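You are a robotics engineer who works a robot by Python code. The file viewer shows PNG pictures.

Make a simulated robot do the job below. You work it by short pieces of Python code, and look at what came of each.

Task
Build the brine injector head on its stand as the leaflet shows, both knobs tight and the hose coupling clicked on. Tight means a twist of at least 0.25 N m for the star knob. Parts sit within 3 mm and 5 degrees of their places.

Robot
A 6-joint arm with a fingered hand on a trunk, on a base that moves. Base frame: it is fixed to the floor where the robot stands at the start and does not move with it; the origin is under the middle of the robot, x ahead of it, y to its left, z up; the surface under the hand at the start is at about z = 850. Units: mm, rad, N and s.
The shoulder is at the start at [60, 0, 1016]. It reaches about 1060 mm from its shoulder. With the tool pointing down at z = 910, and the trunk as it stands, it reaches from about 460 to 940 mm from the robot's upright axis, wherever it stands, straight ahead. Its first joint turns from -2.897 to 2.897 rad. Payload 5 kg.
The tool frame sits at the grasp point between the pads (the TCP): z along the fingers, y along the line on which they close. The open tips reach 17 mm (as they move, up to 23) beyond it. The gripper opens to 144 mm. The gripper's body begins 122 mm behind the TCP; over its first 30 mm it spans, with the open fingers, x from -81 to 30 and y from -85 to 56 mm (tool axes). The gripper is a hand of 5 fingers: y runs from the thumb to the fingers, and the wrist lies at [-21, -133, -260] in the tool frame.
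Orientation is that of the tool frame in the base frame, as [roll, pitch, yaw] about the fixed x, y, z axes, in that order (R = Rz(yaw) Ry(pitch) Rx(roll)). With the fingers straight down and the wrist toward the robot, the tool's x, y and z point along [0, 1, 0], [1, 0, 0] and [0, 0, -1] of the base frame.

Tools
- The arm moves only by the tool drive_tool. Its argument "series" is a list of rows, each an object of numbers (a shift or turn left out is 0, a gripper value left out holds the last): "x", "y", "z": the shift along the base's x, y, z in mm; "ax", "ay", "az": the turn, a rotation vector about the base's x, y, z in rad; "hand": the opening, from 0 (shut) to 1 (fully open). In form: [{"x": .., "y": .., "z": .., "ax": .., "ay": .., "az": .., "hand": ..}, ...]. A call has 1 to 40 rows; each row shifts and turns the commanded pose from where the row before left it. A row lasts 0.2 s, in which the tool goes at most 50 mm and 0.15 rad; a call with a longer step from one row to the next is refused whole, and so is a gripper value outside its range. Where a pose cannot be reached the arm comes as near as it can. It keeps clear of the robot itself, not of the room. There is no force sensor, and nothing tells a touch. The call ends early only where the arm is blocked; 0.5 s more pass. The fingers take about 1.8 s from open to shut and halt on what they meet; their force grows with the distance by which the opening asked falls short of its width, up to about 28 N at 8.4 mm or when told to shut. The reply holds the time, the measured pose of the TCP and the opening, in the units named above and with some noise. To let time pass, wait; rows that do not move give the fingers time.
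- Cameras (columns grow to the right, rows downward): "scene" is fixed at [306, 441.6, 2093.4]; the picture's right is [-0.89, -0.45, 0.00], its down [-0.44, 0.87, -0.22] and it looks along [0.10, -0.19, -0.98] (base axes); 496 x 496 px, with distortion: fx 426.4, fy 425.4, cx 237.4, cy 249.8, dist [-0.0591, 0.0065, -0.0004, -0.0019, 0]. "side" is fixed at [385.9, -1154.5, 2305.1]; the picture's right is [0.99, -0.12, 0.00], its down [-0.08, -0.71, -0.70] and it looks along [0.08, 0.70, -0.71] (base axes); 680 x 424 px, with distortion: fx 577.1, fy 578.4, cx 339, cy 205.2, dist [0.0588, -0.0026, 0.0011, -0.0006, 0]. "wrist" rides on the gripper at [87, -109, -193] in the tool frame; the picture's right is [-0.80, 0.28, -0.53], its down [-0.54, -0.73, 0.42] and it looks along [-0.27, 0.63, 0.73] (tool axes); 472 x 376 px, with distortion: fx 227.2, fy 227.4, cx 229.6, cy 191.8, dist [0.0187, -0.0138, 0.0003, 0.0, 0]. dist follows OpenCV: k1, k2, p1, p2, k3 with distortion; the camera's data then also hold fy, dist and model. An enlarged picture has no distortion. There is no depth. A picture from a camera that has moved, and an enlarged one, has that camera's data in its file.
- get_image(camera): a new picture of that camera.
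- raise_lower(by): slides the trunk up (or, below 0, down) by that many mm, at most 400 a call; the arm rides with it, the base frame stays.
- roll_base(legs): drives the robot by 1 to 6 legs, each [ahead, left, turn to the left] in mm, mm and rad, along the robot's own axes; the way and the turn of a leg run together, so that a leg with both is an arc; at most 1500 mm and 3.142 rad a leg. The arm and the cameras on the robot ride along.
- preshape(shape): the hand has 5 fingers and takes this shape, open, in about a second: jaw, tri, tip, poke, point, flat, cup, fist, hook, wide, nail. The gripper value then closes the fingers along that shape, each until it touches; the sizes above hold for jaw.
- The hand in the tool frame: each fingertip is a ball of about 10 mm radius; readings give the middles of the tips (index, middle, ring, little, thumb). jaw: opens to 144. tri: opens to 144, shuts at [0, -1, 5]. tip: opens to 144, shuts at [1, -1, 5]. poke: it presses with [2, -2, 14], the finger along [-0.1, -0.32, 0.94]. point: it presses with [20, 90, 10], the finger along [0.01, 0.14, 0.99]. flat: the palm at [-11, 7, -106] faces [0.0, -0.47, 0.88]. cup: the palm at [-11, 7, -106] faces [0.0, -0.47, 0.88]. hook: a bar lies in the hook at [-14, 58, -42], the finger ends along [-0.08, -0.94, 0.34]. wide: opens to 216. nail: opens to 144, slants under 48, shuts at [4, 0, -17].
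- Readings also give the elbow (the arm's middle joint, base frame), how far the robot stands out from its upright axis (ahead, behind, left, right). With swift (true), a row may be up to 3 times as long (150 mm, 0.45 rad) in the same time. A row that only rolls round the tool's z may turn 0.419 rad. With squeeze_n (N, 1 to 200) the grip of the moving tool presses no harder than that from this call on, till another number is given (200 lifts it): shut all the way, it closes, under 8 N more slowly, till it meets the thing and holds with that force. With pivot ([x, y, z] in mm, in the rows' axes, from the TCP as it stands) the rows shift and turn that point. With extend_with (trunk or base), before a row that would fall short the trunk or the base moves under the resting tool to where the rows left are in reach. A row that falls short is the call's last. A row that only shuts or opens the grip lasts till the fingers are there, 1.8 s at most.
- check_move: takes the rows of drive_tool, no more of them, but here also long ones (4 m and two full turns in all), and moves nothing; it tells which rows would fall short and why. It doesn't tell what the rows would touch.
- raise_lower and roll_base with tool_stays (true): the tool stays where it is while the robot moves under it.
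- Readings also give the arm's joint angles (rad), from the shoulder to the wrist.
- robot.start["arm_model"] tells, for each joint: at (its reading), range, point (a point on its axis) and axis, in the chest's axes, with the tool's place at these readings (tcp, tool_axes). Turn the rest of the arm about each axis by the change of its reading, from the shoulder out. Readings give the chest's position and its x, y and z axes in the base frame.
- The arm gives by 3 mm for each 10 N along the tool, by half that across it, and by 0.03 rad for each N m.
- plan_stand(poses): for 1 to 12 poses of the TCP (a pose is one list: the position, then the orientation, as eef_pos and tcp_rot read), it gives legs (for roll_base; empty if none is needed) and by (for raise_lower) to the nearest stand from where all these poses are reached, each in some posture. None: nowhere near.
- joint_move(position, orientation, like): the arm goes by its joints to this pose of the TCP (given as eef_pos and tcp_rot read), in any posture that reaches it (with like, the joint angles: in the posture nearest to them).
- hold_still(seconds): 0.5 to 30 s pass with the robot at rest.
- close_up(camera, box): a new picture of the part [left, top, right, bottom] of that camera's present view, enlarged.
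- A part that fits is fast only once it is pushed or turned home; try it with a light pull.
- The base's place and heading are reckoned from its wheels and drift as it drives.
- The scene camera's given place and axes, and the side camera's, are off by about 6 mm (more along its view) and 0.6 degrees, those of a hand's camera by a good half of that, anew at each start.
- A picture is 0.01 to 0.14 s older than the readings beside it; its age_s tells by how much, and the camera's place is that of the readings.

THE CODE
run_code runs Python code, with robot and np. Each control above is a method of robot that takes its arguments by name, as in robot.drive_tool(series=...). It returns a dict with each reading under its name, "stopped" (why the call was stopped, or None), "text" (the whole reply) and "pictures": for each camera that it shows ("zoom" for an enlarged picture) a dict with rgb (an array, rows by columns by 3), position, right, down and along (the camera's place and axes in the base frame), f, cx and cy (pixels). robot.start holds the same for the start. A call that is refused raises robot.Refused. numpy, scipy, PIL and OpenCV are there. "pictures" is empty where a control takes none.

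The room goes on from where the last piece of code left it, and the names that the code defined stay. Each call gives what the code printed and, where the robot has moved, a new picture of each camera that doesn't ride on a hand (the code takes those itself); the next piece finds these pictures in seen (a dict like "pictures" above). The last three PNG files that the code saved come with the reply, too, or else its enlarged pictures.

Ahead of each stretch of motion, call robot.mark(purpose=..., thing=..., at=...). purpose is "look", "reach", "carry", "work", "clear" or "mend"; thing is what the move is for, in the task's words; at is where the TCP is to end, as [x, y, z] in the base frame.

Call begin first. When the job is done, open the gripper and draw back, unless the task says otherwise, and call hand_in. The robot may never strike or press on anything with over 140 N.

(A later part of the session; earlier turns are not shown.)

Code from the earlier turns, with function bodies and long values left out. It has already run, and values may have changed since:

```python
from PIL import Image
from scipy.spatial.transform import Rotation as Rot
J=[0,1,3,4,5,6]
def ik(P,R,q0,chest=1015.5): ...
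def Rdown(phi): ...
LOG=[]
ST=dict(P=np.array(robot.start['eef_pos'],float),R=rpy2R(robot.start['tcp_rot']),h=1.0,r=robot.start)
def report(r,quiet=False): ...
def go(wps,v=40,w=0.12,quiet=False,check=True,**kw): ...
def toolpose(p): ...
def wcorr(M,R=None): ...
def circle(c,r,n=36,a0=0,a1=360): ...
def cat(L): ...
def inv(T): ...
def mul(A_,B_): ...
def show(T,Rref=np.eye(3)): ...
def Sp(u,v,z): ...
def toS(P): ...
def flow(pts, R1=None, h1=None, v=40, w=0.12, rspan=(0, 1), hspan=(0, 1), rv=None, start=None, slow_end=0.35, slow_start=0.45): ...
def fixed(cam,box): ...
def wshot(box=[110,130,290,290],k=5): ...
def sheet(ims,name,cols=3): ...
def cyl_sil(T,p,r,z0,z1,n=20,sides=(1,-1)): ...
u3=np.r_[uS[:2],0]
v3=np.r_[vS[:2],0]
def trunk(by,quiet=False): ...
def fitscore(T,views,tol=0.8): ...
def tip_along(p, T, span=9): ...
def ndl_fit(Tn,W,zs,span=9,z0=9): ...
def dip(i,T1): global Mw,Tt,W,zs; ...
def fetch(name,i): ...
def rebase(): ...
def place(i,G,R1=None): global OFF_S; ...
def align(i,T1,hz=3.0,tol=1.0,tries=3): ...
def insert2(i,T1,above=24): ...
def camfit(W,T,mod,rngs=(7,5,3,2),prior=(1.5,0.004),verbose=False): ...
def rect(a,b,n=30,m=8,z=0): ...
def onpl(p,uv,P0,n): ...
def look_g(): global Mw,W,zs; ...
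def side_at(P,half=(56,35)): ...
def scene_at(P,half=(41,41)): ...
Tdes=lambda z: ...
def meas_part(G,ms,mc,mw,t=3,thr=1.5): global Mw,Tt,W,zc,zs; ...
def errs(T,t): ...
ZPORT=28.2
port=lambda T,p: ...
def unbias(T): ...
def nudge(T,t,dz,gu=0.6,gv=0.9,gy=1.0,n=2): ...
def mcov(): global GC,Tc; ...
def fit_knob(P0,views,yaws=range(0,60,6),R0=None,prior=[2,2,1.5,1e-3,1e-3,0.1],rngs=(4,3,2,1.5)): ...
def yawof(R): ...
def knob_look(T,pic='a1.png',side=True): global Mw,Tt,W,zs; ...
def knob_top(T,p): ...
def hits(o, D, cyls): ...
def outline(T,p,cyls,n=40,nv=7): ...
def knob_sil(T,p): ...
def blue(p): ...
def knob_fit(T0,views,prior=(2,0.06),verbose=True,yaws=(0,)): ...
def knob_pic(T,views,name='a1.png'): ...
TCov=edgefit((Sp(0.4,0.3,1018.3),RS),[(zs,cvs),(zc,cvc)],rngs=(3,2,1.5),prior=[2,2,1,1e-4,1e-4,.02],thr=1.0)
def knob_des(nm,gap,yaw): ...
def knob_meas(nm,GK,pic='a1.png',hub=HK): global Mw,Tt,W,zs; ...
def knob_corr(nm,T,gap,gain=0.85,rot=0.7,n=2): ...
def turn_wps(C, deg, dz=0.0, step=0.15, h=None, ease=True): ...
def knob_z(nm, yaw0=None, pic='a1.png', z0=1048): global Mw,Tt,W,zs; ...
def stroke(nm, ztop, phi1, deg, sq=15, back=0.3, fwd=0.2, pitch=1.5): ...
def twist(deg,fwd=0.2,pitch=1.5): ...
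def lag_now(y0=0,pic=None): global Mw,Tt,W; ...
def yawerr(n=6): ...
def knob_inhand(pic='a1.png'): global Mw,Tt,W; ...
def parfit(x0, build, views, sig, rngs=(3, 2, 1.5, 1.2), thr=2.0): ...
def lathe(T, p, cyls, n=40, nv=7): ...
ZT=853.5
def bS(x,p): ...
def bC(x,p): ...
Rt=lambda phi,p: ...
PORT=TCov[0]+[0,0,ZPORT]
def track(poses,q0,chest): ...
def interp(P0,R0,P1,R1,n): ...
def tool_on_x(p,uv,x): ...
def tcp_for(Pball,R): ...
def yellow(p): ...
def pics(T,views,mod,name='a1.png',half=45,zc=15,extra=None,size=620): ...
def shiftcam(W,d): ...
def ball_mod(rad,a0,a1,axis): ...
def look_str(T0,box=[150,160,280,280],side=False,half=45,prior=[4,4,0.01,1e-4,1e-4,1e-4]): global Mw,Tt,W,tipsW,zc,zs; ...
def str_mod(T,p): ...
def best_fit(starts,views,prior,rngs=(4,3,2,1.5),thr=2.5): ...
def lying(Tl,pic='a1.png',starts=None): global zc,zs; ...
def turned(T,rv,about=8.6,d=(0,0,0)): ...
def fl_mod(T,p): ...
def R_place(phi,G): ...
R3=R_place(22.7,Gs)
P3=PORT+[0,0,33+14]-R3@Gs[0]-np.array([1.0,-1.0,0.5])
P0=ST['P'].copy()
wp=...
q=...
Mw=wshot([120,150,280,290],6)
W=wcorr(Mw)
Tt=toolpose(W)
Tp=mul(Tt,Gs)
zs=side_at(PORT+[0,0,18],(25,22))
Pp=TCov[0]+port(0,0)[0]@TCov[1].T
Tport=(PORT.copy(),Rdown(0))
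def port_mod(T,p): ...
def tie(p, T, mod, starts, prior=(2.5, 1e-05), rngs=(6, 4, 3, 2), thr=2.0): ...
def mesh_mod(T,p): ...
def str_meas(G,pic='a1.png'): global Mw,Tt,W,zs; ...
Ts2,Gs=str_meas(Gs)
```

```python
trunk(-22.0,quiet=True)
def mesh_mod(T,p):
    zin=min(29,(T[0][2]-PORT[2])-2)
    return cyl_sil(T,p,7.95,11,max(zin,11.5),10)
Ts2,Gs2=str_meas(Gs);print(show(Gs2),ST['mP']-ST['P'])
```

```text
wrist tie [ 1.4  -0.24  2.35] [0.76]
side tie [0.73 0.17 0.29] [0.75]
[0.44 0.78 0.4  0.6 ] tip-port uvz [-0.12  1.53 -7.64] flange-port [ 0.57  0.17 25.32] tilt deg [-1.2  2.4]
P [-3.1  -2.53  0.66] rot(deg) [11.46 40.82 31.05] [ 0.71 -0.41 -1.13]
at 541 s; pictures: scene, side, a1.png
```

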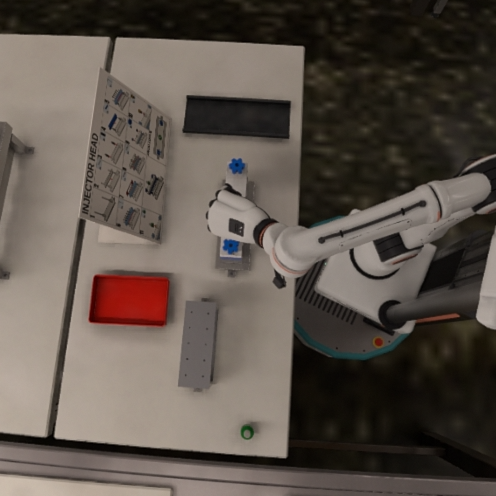

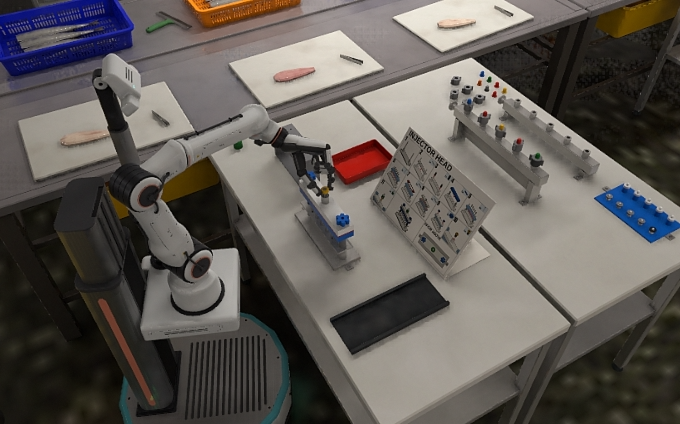

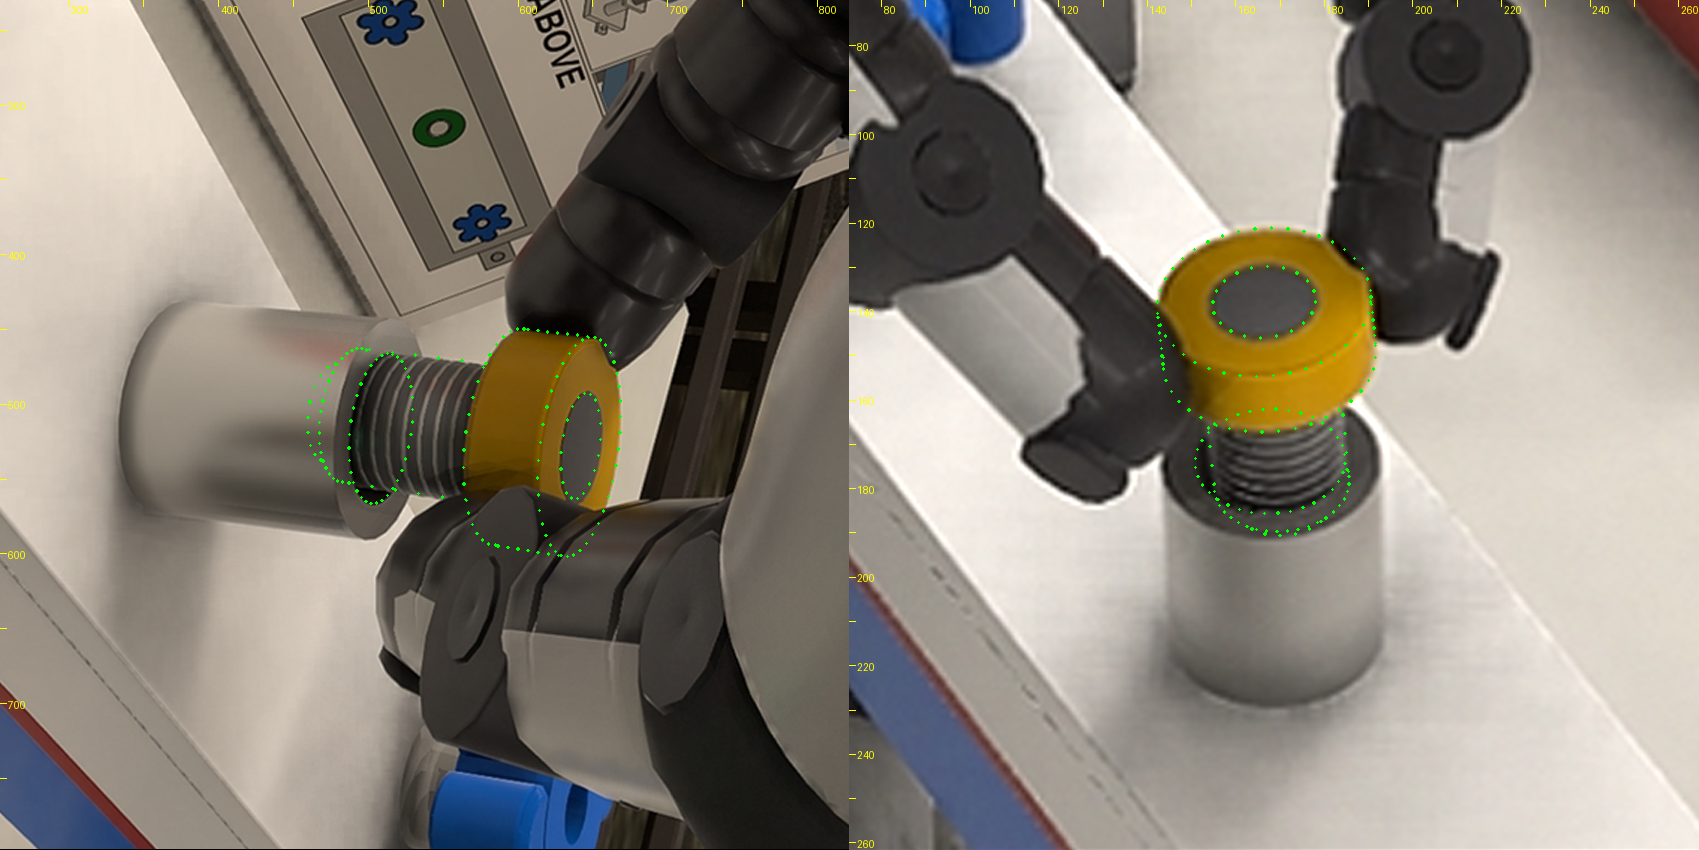

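```python
trunk(-15.6,quiet=True)
Ts2,Gs2=str_meas(Gs2);print(show(Gs2),ST['mP']-ST['P'])
```

```text
wrist tie [0.64 0.11 1.98] [0.26]
side tie [0.58 0.25 0.31] [0.55]
[0.11 0.14 0.5  0.5 ] tip-port uvz [  7.17   4.77 -21.59] flange-port [ 7.6   3.05 11.36] tilt deg [-0.7  3. ]
P [-1.94 -1.46  1.71] rot(deg) [11.27 41.38 31.15] [0.41 1.59 3.07]
at 542 s; pictures: scene, side, a1.png
```

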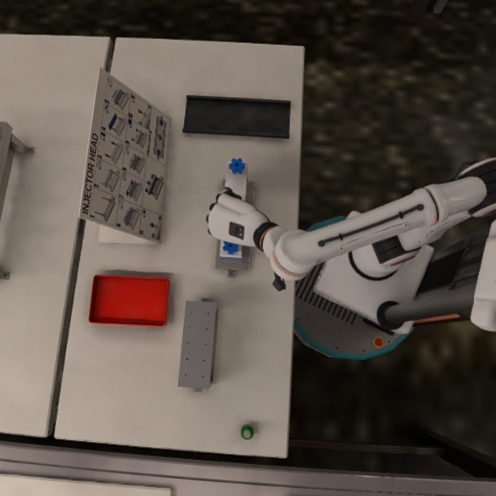

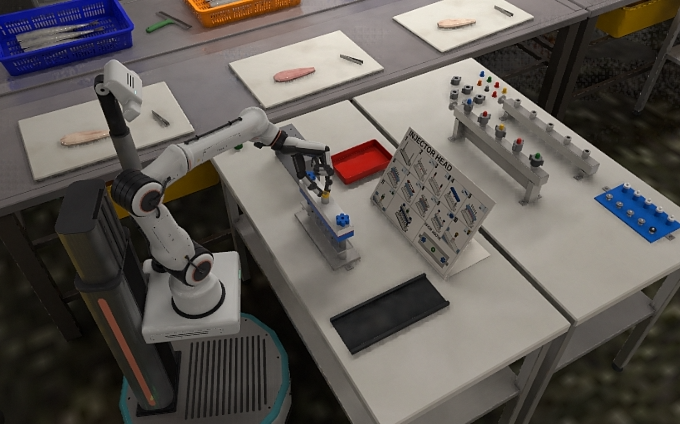

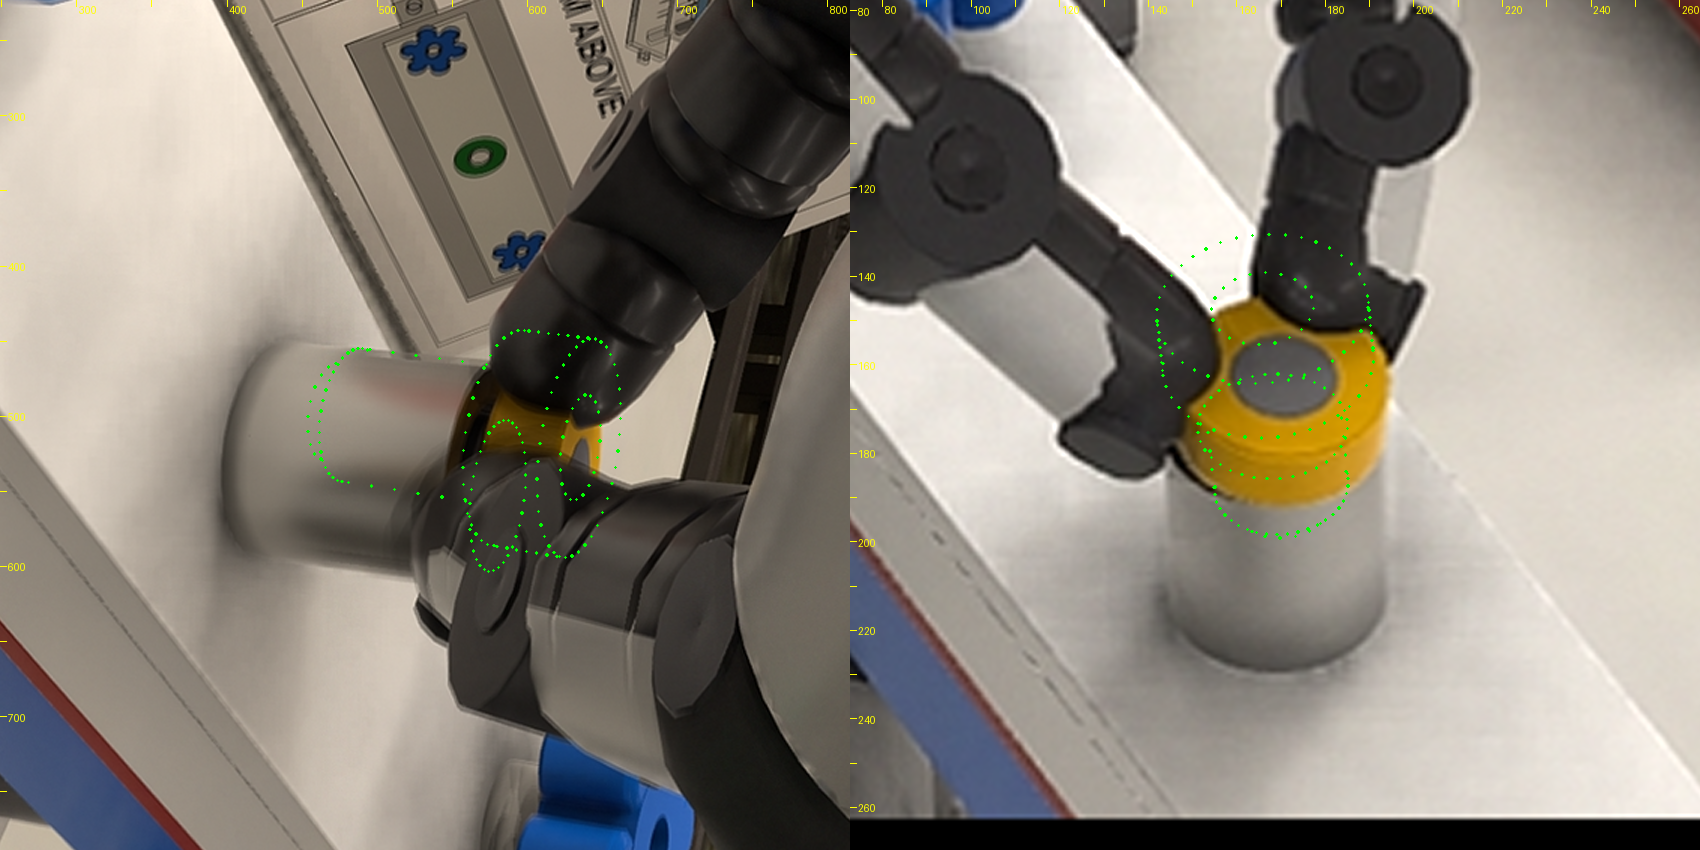

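```python
r=ST['r'];print(r['text'])
print('rot err',(1e3*Rot.from_matrix(ST['mR']@ST['R'].T).as_rotvec()).round(1))
for l in LOG[-3:]: print(l['t'],l['P'],(l['P']-l['cP']).round(1),(1e3*Rot.from_matrix(l['R']@l['cR'].T).as_rotvec()).round(1),l['q'],l['chest'],l['w'],l['tips'][0],l['tips'][4])
Tt0=toolpose(wcorr(Mw));print('wrist pose - cmd',(Tt0[0]-ST['P']).round(1),(1e3*Rot.from_matrix(Tt0[1]@ST['R'].T).as_rotvec()).round(1))
zb=side_at(PORT+50*u3+[0,0,30],(55,42));Mb=wshot([60,90,400,376],3)
sheet([Image.fromarray(np.clip(np.asarray(p['rgb'],float)*1.4,0,255).astype('uint8')).resize((int(p['rgb'].shape[1]*k),int(p['rgb'].shape[0]*k)),Image.BICUBIC) for p,k in ((zb,1.6),(Mb,0.9))],'a1.png')
```

```text
t: 541.8
eef_pos: [487.7, 141.9, 1056.8]
tcp_rot: [3.087, 0.751, 1.929]
width: 18.7
shape: tip
fingertips: [[3.2, 12.8, 6.0], [-11.0, -3.3, -82.5], [-35.4, -5.9, -93.0], [-54.9, -8.0, -99.8], [0.0, -17.3, 2.5]]
joint angles: [-0.787, -0.332, 0.0, 2.086, -1.347, 1.279, 0.143]
elbow: [4.6, -54.1, 1292.4]
trunk travel left (down, up): [-354.0, 236.0]
robot x, y, heading: [-1.9, 0.9, -0.003]
stands out: [526.0, 319.0, 319.0, 319.0]
chest position: [-0.7, 1.6, 945.4]
chest axes: [[1.0, 0.0004, 0.0004], [-0.0004, 1.0, -0.0012], [-0.0004, 0.0012, 1.0]]
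rot err [ 2.6 -8.  -0.7]
539.8 [ 486.8  141.1 1089.9] [-0.5  0.8 -1.4] [ 1.  -3.9 -1.8] [-0.784, -0.333, 0.0, 2.094, -1.347, 1.274, 0.147] [0.3, 0.4, 982.7] 19.7 [1.1, 17.3, 5.3] [1.1, -22.5, 3.5]
540.8 [ 488.   139.9 1068.2] [ 0.7 -0.4 -1.1] [ 1.  -3.9 -1.8] [-0.782, -0.332, 0.0, 2.098, -1.349, 1.269, 0.154] [0.5, 1.4, 962.3] 19.7 [1.1, 17.3, 5.3] [1.1, -22.5, 3.5]
541.8 [ 487.7  141.9 1056.8] [0.4 1.6 3.1] [ 2.6 -8.  -0.7] [-0.787, -0.332, 0.0, 2.086, -1.347, 1.279, 0.143] [-0.7, 1.6, 945.4] 18.7 [3.2, 12.8, 6.0] [0.0, -17.3, 2.5]
wrist pose - cmd [-1.1  5.9  2.4] [ 2.2 -7.2  4.1]
at 542 s; pictures: a1.png
```

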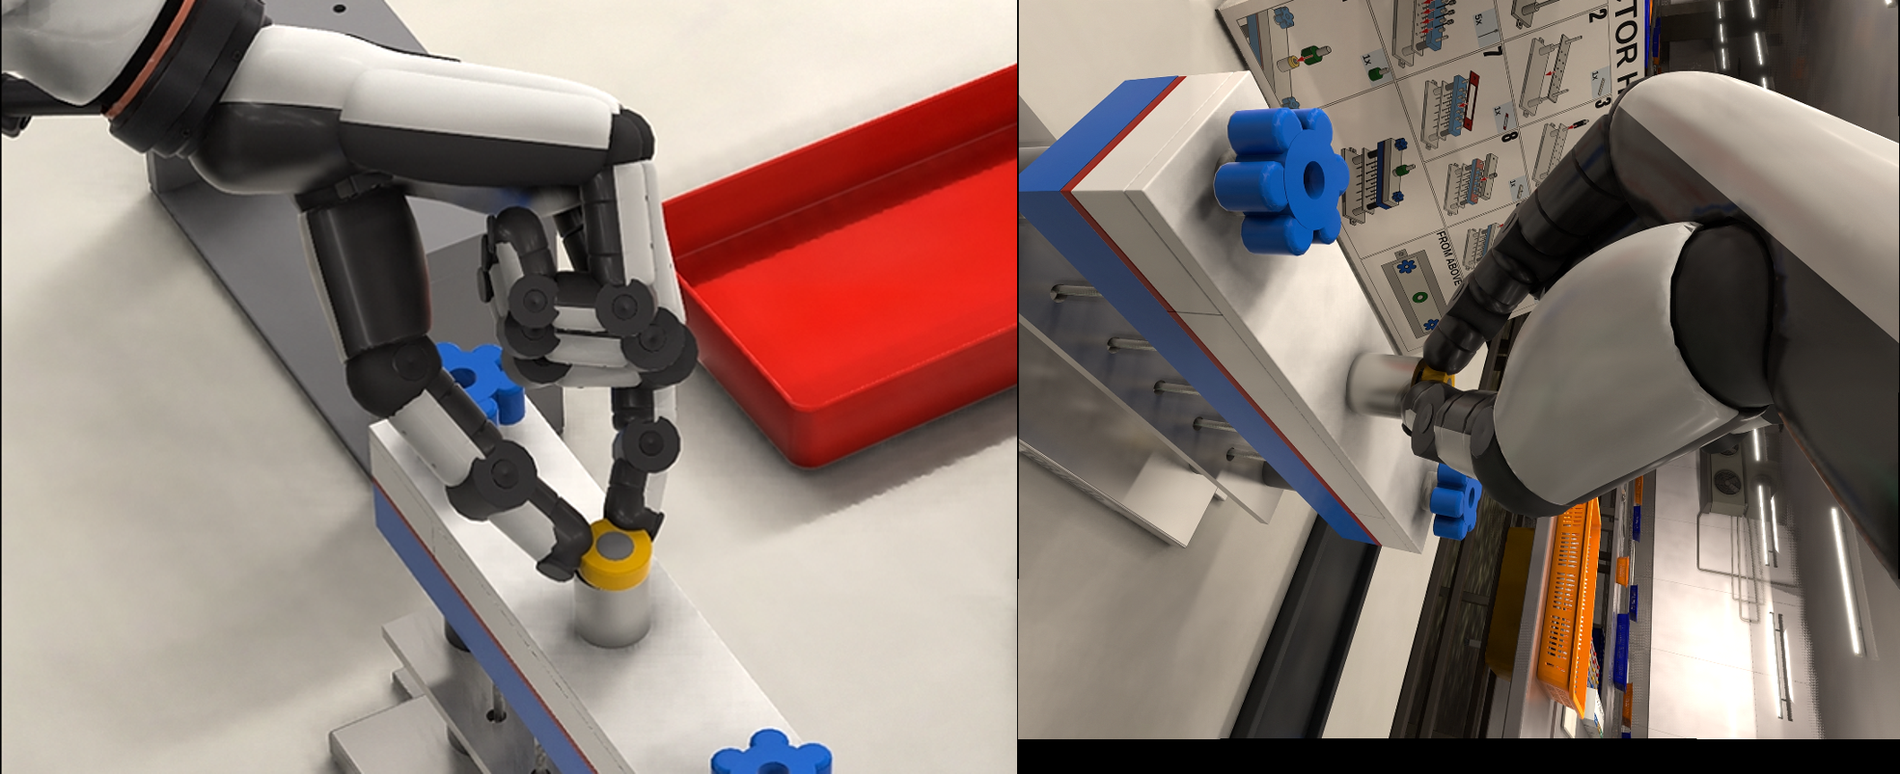

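```python
robot.mark(purpose='clear',thing='strainer',at=(ST['P']+[0,0,40]).tolist())
go([dict(h=0.2,n=1),dict(h=0.36,n=1)])
def mesh_mod(T,p): return cyl_sil(T,p,7.95,9.5,10.0,2)
Mw=wshot([120,150,280,290],6);W=wcorr(Mw);zs=side_at(PORT+[0,0,8],(20,18));Tt=toolpose(W)
Tseat=(PORT+[0,0,9.0],Rdown(0))
pics(Tseat,[W,zs],lambda T,p:cat([fl_mod(T,p)]),half=40,zc=12,size=850)
print((Tt[0]-ST['P']).round(1))
```

```text
check: every row is in reach
fingertips at the last pose, as now bent (base frame): [[498.0, 143.0, 1048.0], [464.0, 182.0, 1121.0], [464.0, 171.0, 1144.0], [465.0, 162.0, 1161.0], [473.0, 133.0, 1050.0]]
t 543.7 stopped None P [ 488.4  139.5 1053.1] err [ 1.11 -0.81 -0.63] rot err mrad [ 1.56 -5.25 -1.48] w 48.9
  tips [[-0.1, 34.4, 6.2], [-12.1, -6.5, -67.2], [-35.1, -9.6, -78.5], [-52.0, -11.6, -88.0], [0.4, -37.2, 4.2]] q [-0.782, -0.333, 0.0, 2.094, -1.347, 1.272, 0.147] chest [0.4, 0.9, 944.9]
[-1.4 -1.  -1.8]
at 544 s; pictures: scene, side, a1.png
```

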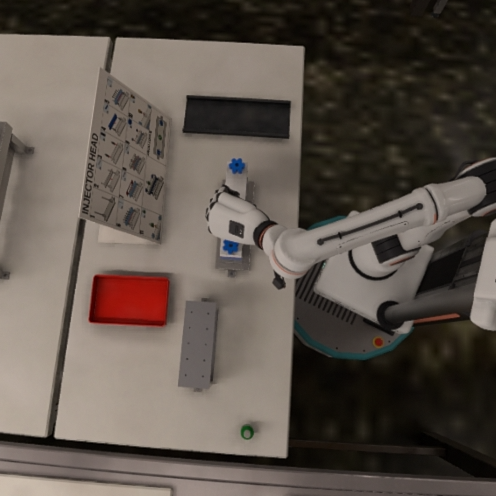

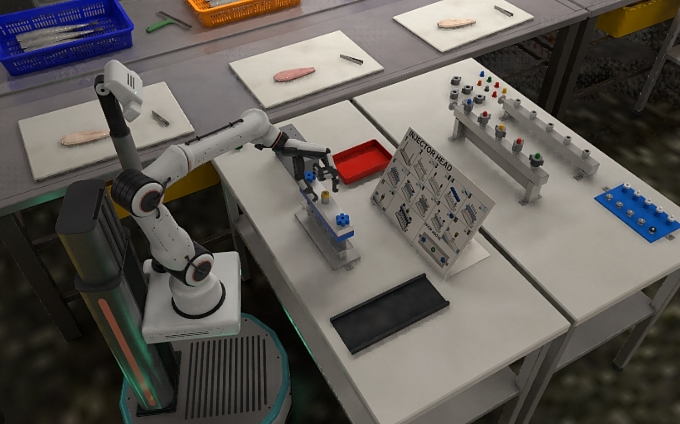

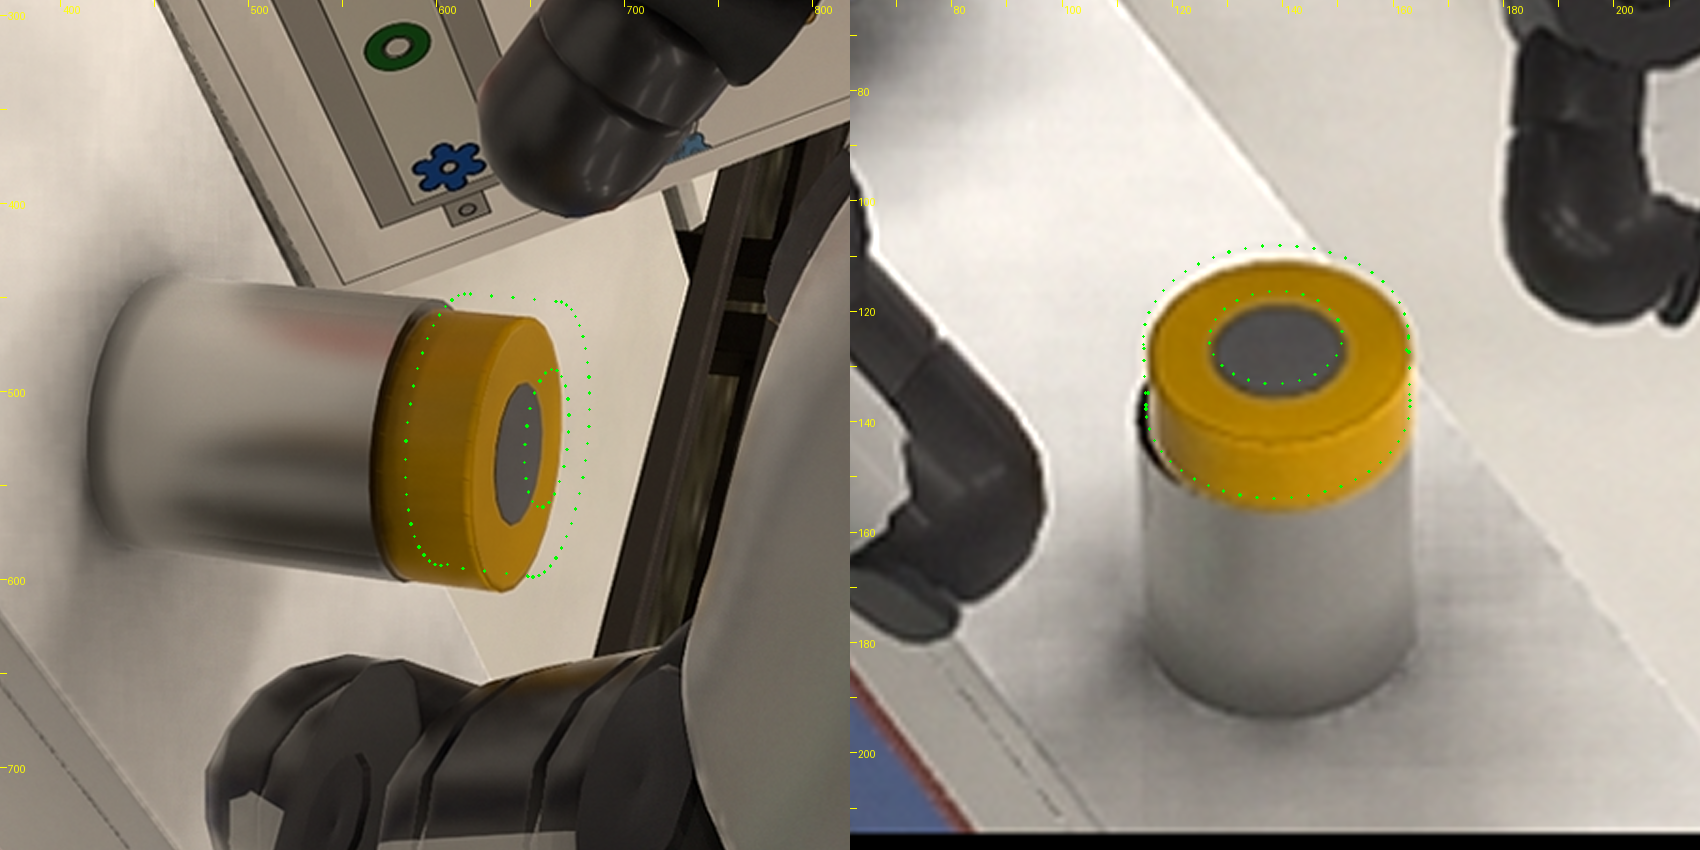

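```python
Wt,d,s=tie(W,Tport,lambda T,p:cat([cyl_sil(T,p,12.9,1,27,14),(lambda a:(a[0][a[2]&(a[0][:,2]>27)],a[1][a[2]&(a[0][:,2]>27)]))(lathe(T,p,[(12.9,0,ZPORT)],n=48))]),[(0,0,0),(0,0,-2),(-1,0,-2)],prior=[1.5,1.5,2.5,1e-5,1e-5,1e-5]);print(d,s)
zt_=shiftcam(zs,np.array([0.72,0.14,0.26]))
Tseat,s=best_fit([(PORT+[a,b,9.0],Rdown(0)) for a in (0,1) for b in (0,-1)],[(yellow(Wt),fl_mod),(yellow(zt_),fl_mod)],[2,2,2,.03,.03,1e-3],thr=3)
print(s,'flange top - port',(Tseat[0]-PORT).round(2),'uv',(toS(Tseat[0])-toS(PORT)).round(2),'axis',Tseat[1][:,2].round(3))
CB=np.array([190.2,645.5,ZT]);PHC=62.0
Ph=CB+[0,0,92]
P0=ST['P'].copy()
wp=flow([P0+[0,0,30]+4*u3,P0+[0,0,62]+40*u3-5*v3,Sp(260,-45,1105),Sp(500,-76,1030),Ph],R1=Rdown(PHC),h1=1.0,v=42,rspan=(0.05,0.85),hspan=(0.35,1))
q=np.array(ST['r']['joint angles'])
for w_ in wp:
    q,e=ik(w_['P'],w_['R'],q,945);f_=lambda t:toS(w_['P']+w_['R']@np.array(t,float)).round(0)
    print(round(e,1),q[J].round(2),round(w_['h'],2),'index',f_([0,10+72*w_['h'],15]),'thumb',f_([0,-10-72*w_['h'],15]),'cam',f_([87,-109,-193]))
for phi in (30,45,60):
    for z,ch in ((1095,945),(1050,900)):
        print(phi,z,ik(np.r_[PORT[:2],z],Rdown(phi),[-0.1,-0.2,0,1.9,0.3,1.2,-1.3],ch))
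```

```text
[-2.81  3.24  2.7 ] [0.75]
[0.37 0.95] flange top - port [0.96 0.17 7.43] uv [-0.21  0.95  7.43] axis [-0.03 -0.03 -1.  ]
0.0 [-0.8  -0.33  2.04 -1.34  1.32  0.09] 0.36 index [  -1.   39. 1062.] thumb [  -1.  -33. 1060.] cam [ 205. -109. 1150.]
0.0 [-0.84 -0.33  1.95 -1.3   1.39 -0.02] 0.36 index [  26.   36. 1093.] thumb [  23.  -36. 1092.] cam [ 222. -117. 1191.]
0.0 [-0.91 -0.32  1.9  -1.24  1.44 -0.05] 0.36 index [  68.   29. 1099.] thumb [  62.  -43. 1099.] cam [ 251. -132. 1211.]
0.0 [-0.97 -0.31  1.86 -1.19  1.46 -0.06] 0.36 index [ 112.   20. 1099.] thumb [ 102.  -51. 1100.] cam [ 279. -147. 1224.]
0.0 [-1.04 -0.29  1.83 -1.14  1.48 -0.06] 0.36 index [ 155.   12. 1096.] thumb [ 142.  -58. 1098.] cam [ 307. -161. 1235.]
0.0 [-1.09 -0.27  1.8  -1.08  1.47 -0.05] 0.36 index [ 199.    4. 1092.] thumb [ 181.  -66. 1095.] cam [ 333. -173. 1242.]
0.0 [-1.14 -0.25  1.78 -1.02  1.45 -0.03] 0.42 index [ 244.    0. 1086.] thumb [ 220.  -76. 1090.] cam [ 358. -184. 1247.]
0.0 [-1.18 -0.22  1.76 -0.96  1.41 -0.  ] 0.48 index [ 289.   -3. 1078.] thumb [ 258.  -86. 1082.] cam [ 382. -193. 1250.]
0.0 [-1.22 -0.18  1.74 -0.88  1.36  0.02] 0.54 index [ 334.   -6. 1068.] thumb [ 295.  -96. 1073.] cam [ 406. -201. 1249.]
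0.0 [-1.25 -0.15  1.72 -0.81  1.29  0.05] 0.6 index [ 379.   -9. 1057.] thumb [ 331. -104. 1062.] cam [ 428. -206. 1246.]
0.0 [-1.27 -0.11  1.71 -0.73  1.21  0.07] 0.67 index [ 424.  -12. 1044.] thumb [ 366. -112. 1049.] cam [ 450. -211. 1241.]
0.0 [-1.29 -0.06  1.7  -0.64  1.12  0.09] 0.73 index [ 469.  -14. 1030.] thumb [ 401. -119. 1033.] cam [ 471. -213. 1231.]
0.0 [-1.31 -0.01  1.7  -0.54  1.02  0.1 ] 0.79 index [ 513.  -16. 1012.] thumb [ 433. -124. 1014.] cam [ 490. -214. 1218.]
0.0 [-1.31  0.04  1.7  -0.44  0.91  0.09] 0.85 index [555. -18. 992.] thumb [ 464. -129.  992.] cam [ 508. -213. 1200.]
0.0 [-1.36  0.12  1.67 -0.47  0.87  0.18] 0.92 index [592. -16. 968.] thumb [ 495. -134.  968.] cam [ 542. -214. 1176.]
0.0 [-1.39  0.2   1.63 -0.5   0.82  0.26] 0.98 index [626. -13. 941.] thumb [ 524. -138.  941.] cam [ 574. -215. 1149.]
0.0 [-1.41  0.23  1.62 -0.51  0.81  0.29] 1.0 index [638. -12. 930.] thumb [ 534. -139.  930.] cam [ 584. -215. 1138.]
30 1095 (array([-0.16, -0.34,  0.  ,  1.85, -0.08,  1.21, -0.77]), np.float64(1.9426187777612623e-12))
30 1050 (array([-0.16, -0.34,  0.  ,  1.85, -0.08,  1.21, -0.77]), np.float64(1.9457972884807625e-12))
45 1095 (array([-0.08, -0.28,  0.  ,  1.8 ,  0.07,  1.35, -1.18]), np.float64(1.372864134255671e-13))
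45 1050 (array([-0.08, -0.28,  0.  ,  1.8 ,  0.07,  1.35, -1.18]), np.float64(2.8920931707138533e-13))
60 1095 (array([-0.03, -0.19,  0.  ,  1.73,  0.12,  1.53, -1.54]), np.float64(2.1691721737555988e-13))
60 1050 (array([-0.03, -0.19,  0.  ,  1.73,  0.12,  1.53, -1.54]), np.float64(3.5922124599485274e-13))
at 544 s; pictures: none, as the robot has not moved
```

```python
robot.mark(purpose='reach',thing='hose coupling',at=(CB+[0,0,23]).tolist())
go(wp)
r=robot.preshape(shape='tri');ST['h']=1.0;report(r)
def green(p):
    a=np.asarray(p['rgb'],'float32');b=np.clip((a[...,1]-0.5*(a[...,0]+a[...,2]))/(a.mean(2)+25)*170,0,200);N={k:v for k,v in p.items() if not k.startswith('_')};N['rgb']=np.dstack([b,b,b]);return N
# coupling frame: origin on the lower rim, z up
def cpl_mod(T,p):
    Pm,Tm=outline(T,p,[(0,0,17.95,0,25.8),(0,0,8.4,25.8,55)],n=60,nv=8);m=np.hypot(Pm[:,0],Pm[:,1])>12;return Pm[m],Tm[m]
def cpl_all(T,p):
    return cat([cpl_mod(T,p),circle((0,0,58),7.0,24)])
Tc0=(CB.copy(),np.eye(3))
Mw=wshot([130,150,280,300],6);W=wcorr(Mw);Tt=toolpose(W);zs=side_at(CB+[0,0,30],(20,20));zc=scene_at(CB+[0,0,30],(20,20))
pics(Tc0,[W,zs,zc],cpl_all,half=50,zc=28)
```

```text
check: every row is in reach
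fingertips at the last pose, as now bent (base frame): [[207.0, 676.0, 938.0], [198.0, 634.0, 1011.0], [216.0, 619.0, 1023.0], [230.0, 610.0, 1032.0], [173.0, 612.0, 940.0]]
t 547.6 stopped None P [190.8 644.  944.3] err [ 0.6 -1.5 -1.2] rot err mrad [-1.47 -1.48 -3.9 ] w 135.3
  tips [[0.0, 75.6, 5.3], [-12.1, -6.5, -67.2], [-35.1, -9.6, -78.5], [-52.0, -11.6, -88.0], [-1.8, -82.3, 2.5]] q [-1.403, 0.222, 0.0, 1.632, -0.518, 0.805, 0.293] chest [0.3, 2.2, 946.1]
t 548.5 stopped None P [191. 644. 944.] err [ 0.8 -1.5 -1.5] rot err mrad [ 1.4  -0.75 -3.9 ] w 133.7
  tips [[12.2, 81.2, 4.8], [-13.3, 73.8, 6.3], [-35.1, -9.6, -78.5], [-52.0, -11.6, -88.0], [0.2, -82.6, 2.6]] q [-1.403, 0.22, 0.0, 1.635, -0.517, 0.798, 0.295] chest [0.3, 2.3, 946.1]
at 550 s; pictures: scene, side, a1.png
```

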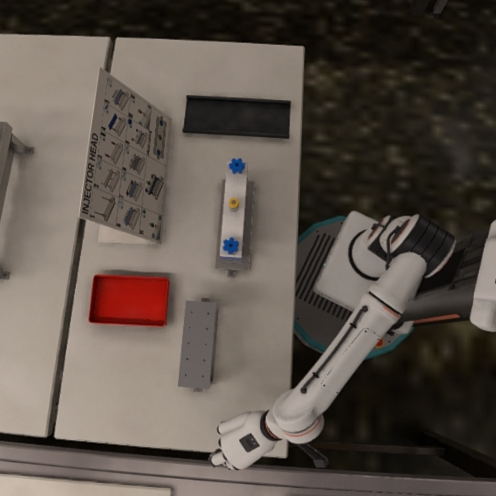

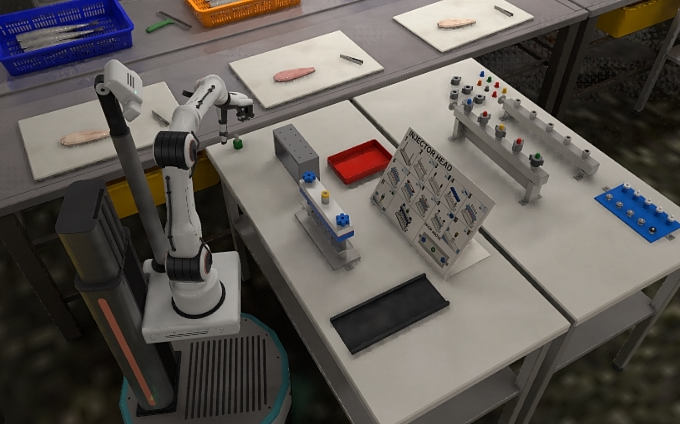

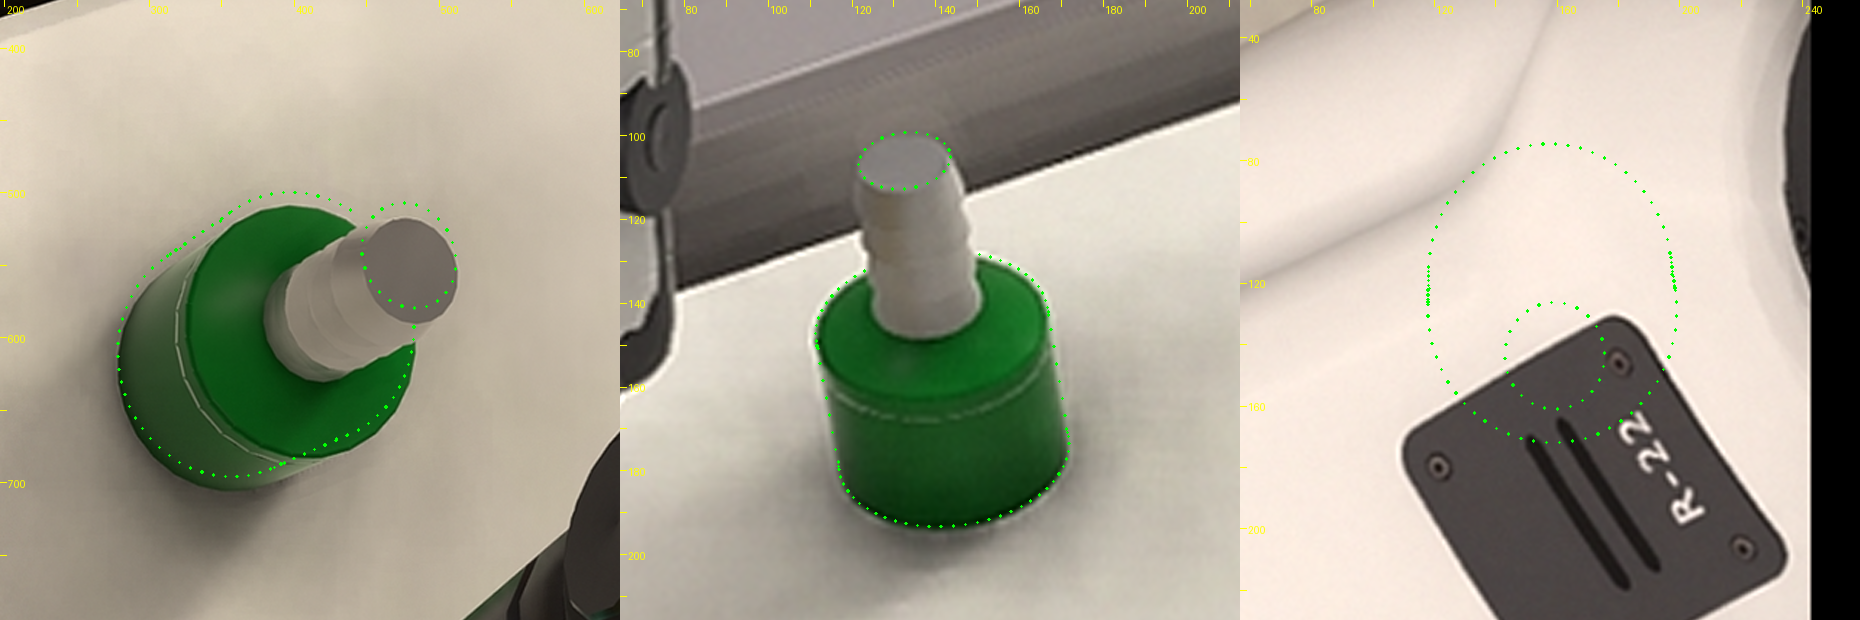

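```python
Tw,s=best_fit([(CB+np.array([a,b,0.]),np.eye(3)) for a in (-2,0,2) for b in (-3,0)],[(W,cpl_all)],[4,4,0.01,1e-4,1e-4,1e-4],rngs=(10,6,3,2),thr=3);print(s,(Tw[0]-CB).round(2),'tool-cmd',(Tt[0]-ST['P']).round(1))
Tw2,s=best_fit([Tw],[(W,cpl_all)],[4,4,4,1e-4,1e-4,1e-4],rngs=(3,2),thr=3);print('free',s,(Tw2[0]-CB).round(2))
zc=scene_at(PORT,(20,20));zs=side_at(PORT,(20,18))
Tseat,s=best_fit([(PORT+[a,b,9.0],Rdown(0)) for a in (0,1) for b in (0,-1)],[(yellow(zc),fl_mod),(yellow(zs),fl_mod)],[2,2,2,.03,.03,1e-3],thr=3);print(s,(Tseat[0]-PORT).round(2),Tseat[1][:,2].round(3))
pics(Tseat,[zc,zs],fl_mod,half=30,zc=10,size=600,extra=Tport[0]+circle((0,0,ZPORT),12.9,36)[0]@Tport[1].T)
Lg=fixed('side',[398,200,432,236]);Lh=fixed('scene',[140,165,172,205])
a=Image.fromarray(np.clip(np.asarray(Lg['rgb'],float)*1.6,0,255).astype('uint8'));a=a.resize((a.width*4,a.height*4),Image.BICUBIC).rotate(35,expand=False,resample=Image.BICUBIC)
b=Image.fromarray(np.clip(np.asarray(Lh['rgb'],float)*1.7,0,255).astype('uint8')).rotate(-90,expand=True);b=b.resize((b.width*4,b.height*4),Image.BICUBIC)
sheet([a,b],'a2.png')
```

```text
[0.87] [-0.11 -2.01  0.  ] tool-cmd [ 0.5 -2.4 -0.8]
free [0.88] [-0.28 -2.1   0.36]
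[0.77 0.67] [ 0.46 -1.59  8.9 ] [ 0.01 -0.02 -1.  ]
at 553 s; pictures: a1.png, a2.png
```

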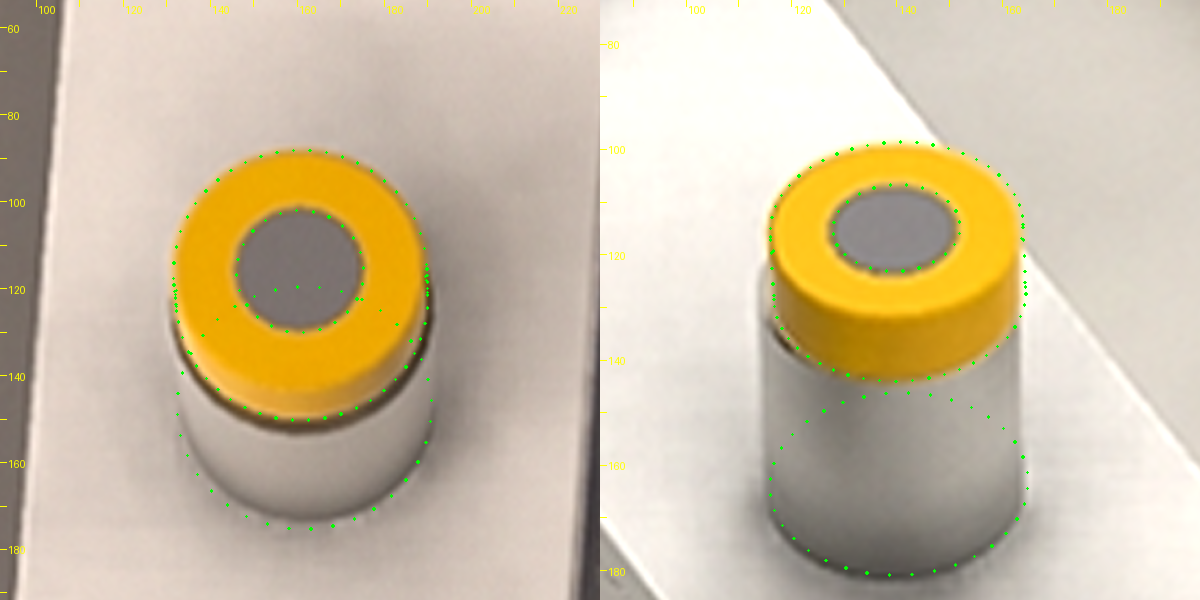

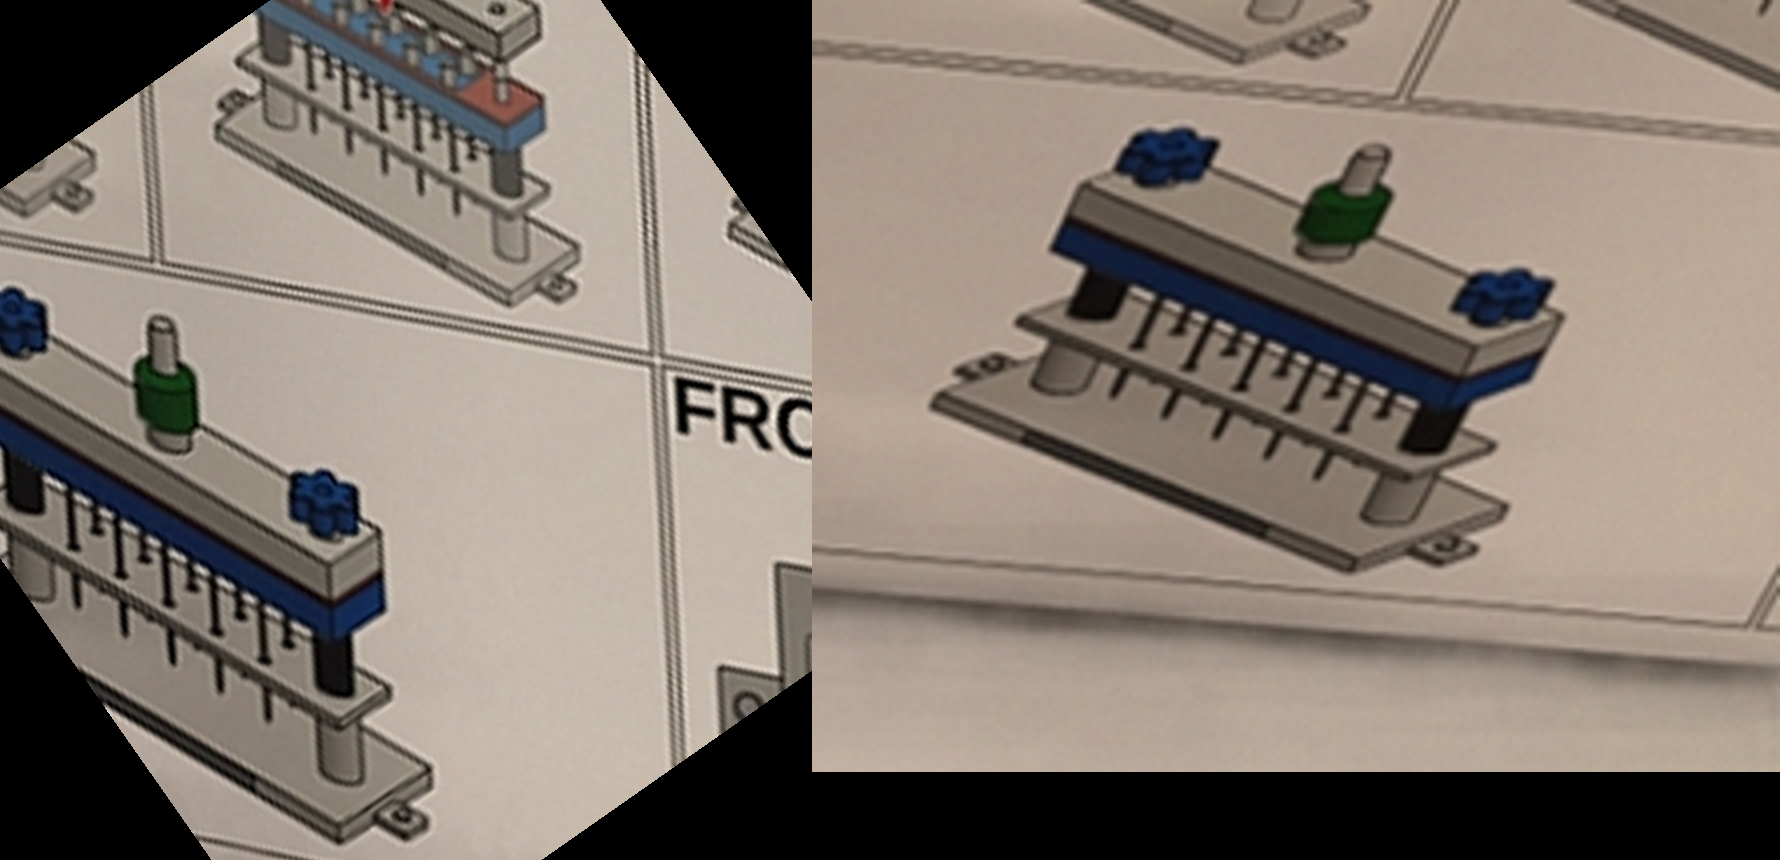

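```python
true=Tt[0]-(Tw[0]-CB);Pg=CB+[0,0,24.0]
P1=ST['P']+Pg-true;print((Pg-true).round(1))
wp=flow([0.5*(ST['P']+P1),P1],h1=0.38,v=12,hspan=(0,0.75))
go(wp+[dict(h=0,n=1)],squeeze_n=26)
Mw=wshot([140,160,280,290],6);W=wcorr(Mw);Tt=toolpose(W);zs=side_at(CB+[0,0,30],(20,20))
Tw,s=best_fit([(CB+np.array([a,b,0.]),np.eye(3)) for a in (-2,0,2) for b in (-4,-2,0)],[(W,cpl_all)],[3,3,1,.03,.03,1e-4],rngs=(8,5,3,2),thr=3)
Gc=mul(inv(Tt),Tw);print(s,(Tw[0]-CB).round(2),Tw[1][:,2].round(3),'in hand',Gc[0].round(1),Gc[1][:,2].round(3))
Tsd,s=best_fit([Tc0],[(zs,cpl_all)],[3,3,0.3,.03,.03,1e-4],thr=3);print('side',s,(Tsd[0]-CB).round(2),Tsd[1][:,2].round(3))
pics(Tw,[W,zs],cpl_all,half=50,zc=28,size=800)
```

```text
[ -0.6   0.4 -67.2]
check: every row is in reach
fingertips at the last pose, as now bent (base frame): [[218.0, 723.0, 872.0], [239.0, 712.0, 871.0], [216.0, 619.0, 956.0], [229.0, 610.0, 965.0], [150.0, 572.0, 874.0]]
t 558.3 stopped None P [188.3 646.1 874.6] err [-1.3   0.23 -3.65] rot err mrad [ 1.4  -0.75 -3.9 ] w 31.1
  tips [[11.9, 21.6, 5.8], [-12.6, 24.7, 5.0], [-35.9, -10.2, -79.0], [-52.3, -12.4, -87.3], [0.7, -28.1, 3.9]] q [-1.408, 0.276, 0.0, 1.733, -0.55, 0.63, 0.442] chest [0.3, 2.3, 946.0]
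[0.63] [-1.3  -2.1  -1.06] [-0.01  0.01  1.  ] in hand [-2.9 -1.8 22.1] [ 0.01  0.01 -1.  ]
side [0.79] [-0.37 -0.67 -0.  ] [-0.01  0.01  1.  ]
at 558 s; pictures: scene, side, a1.png
```

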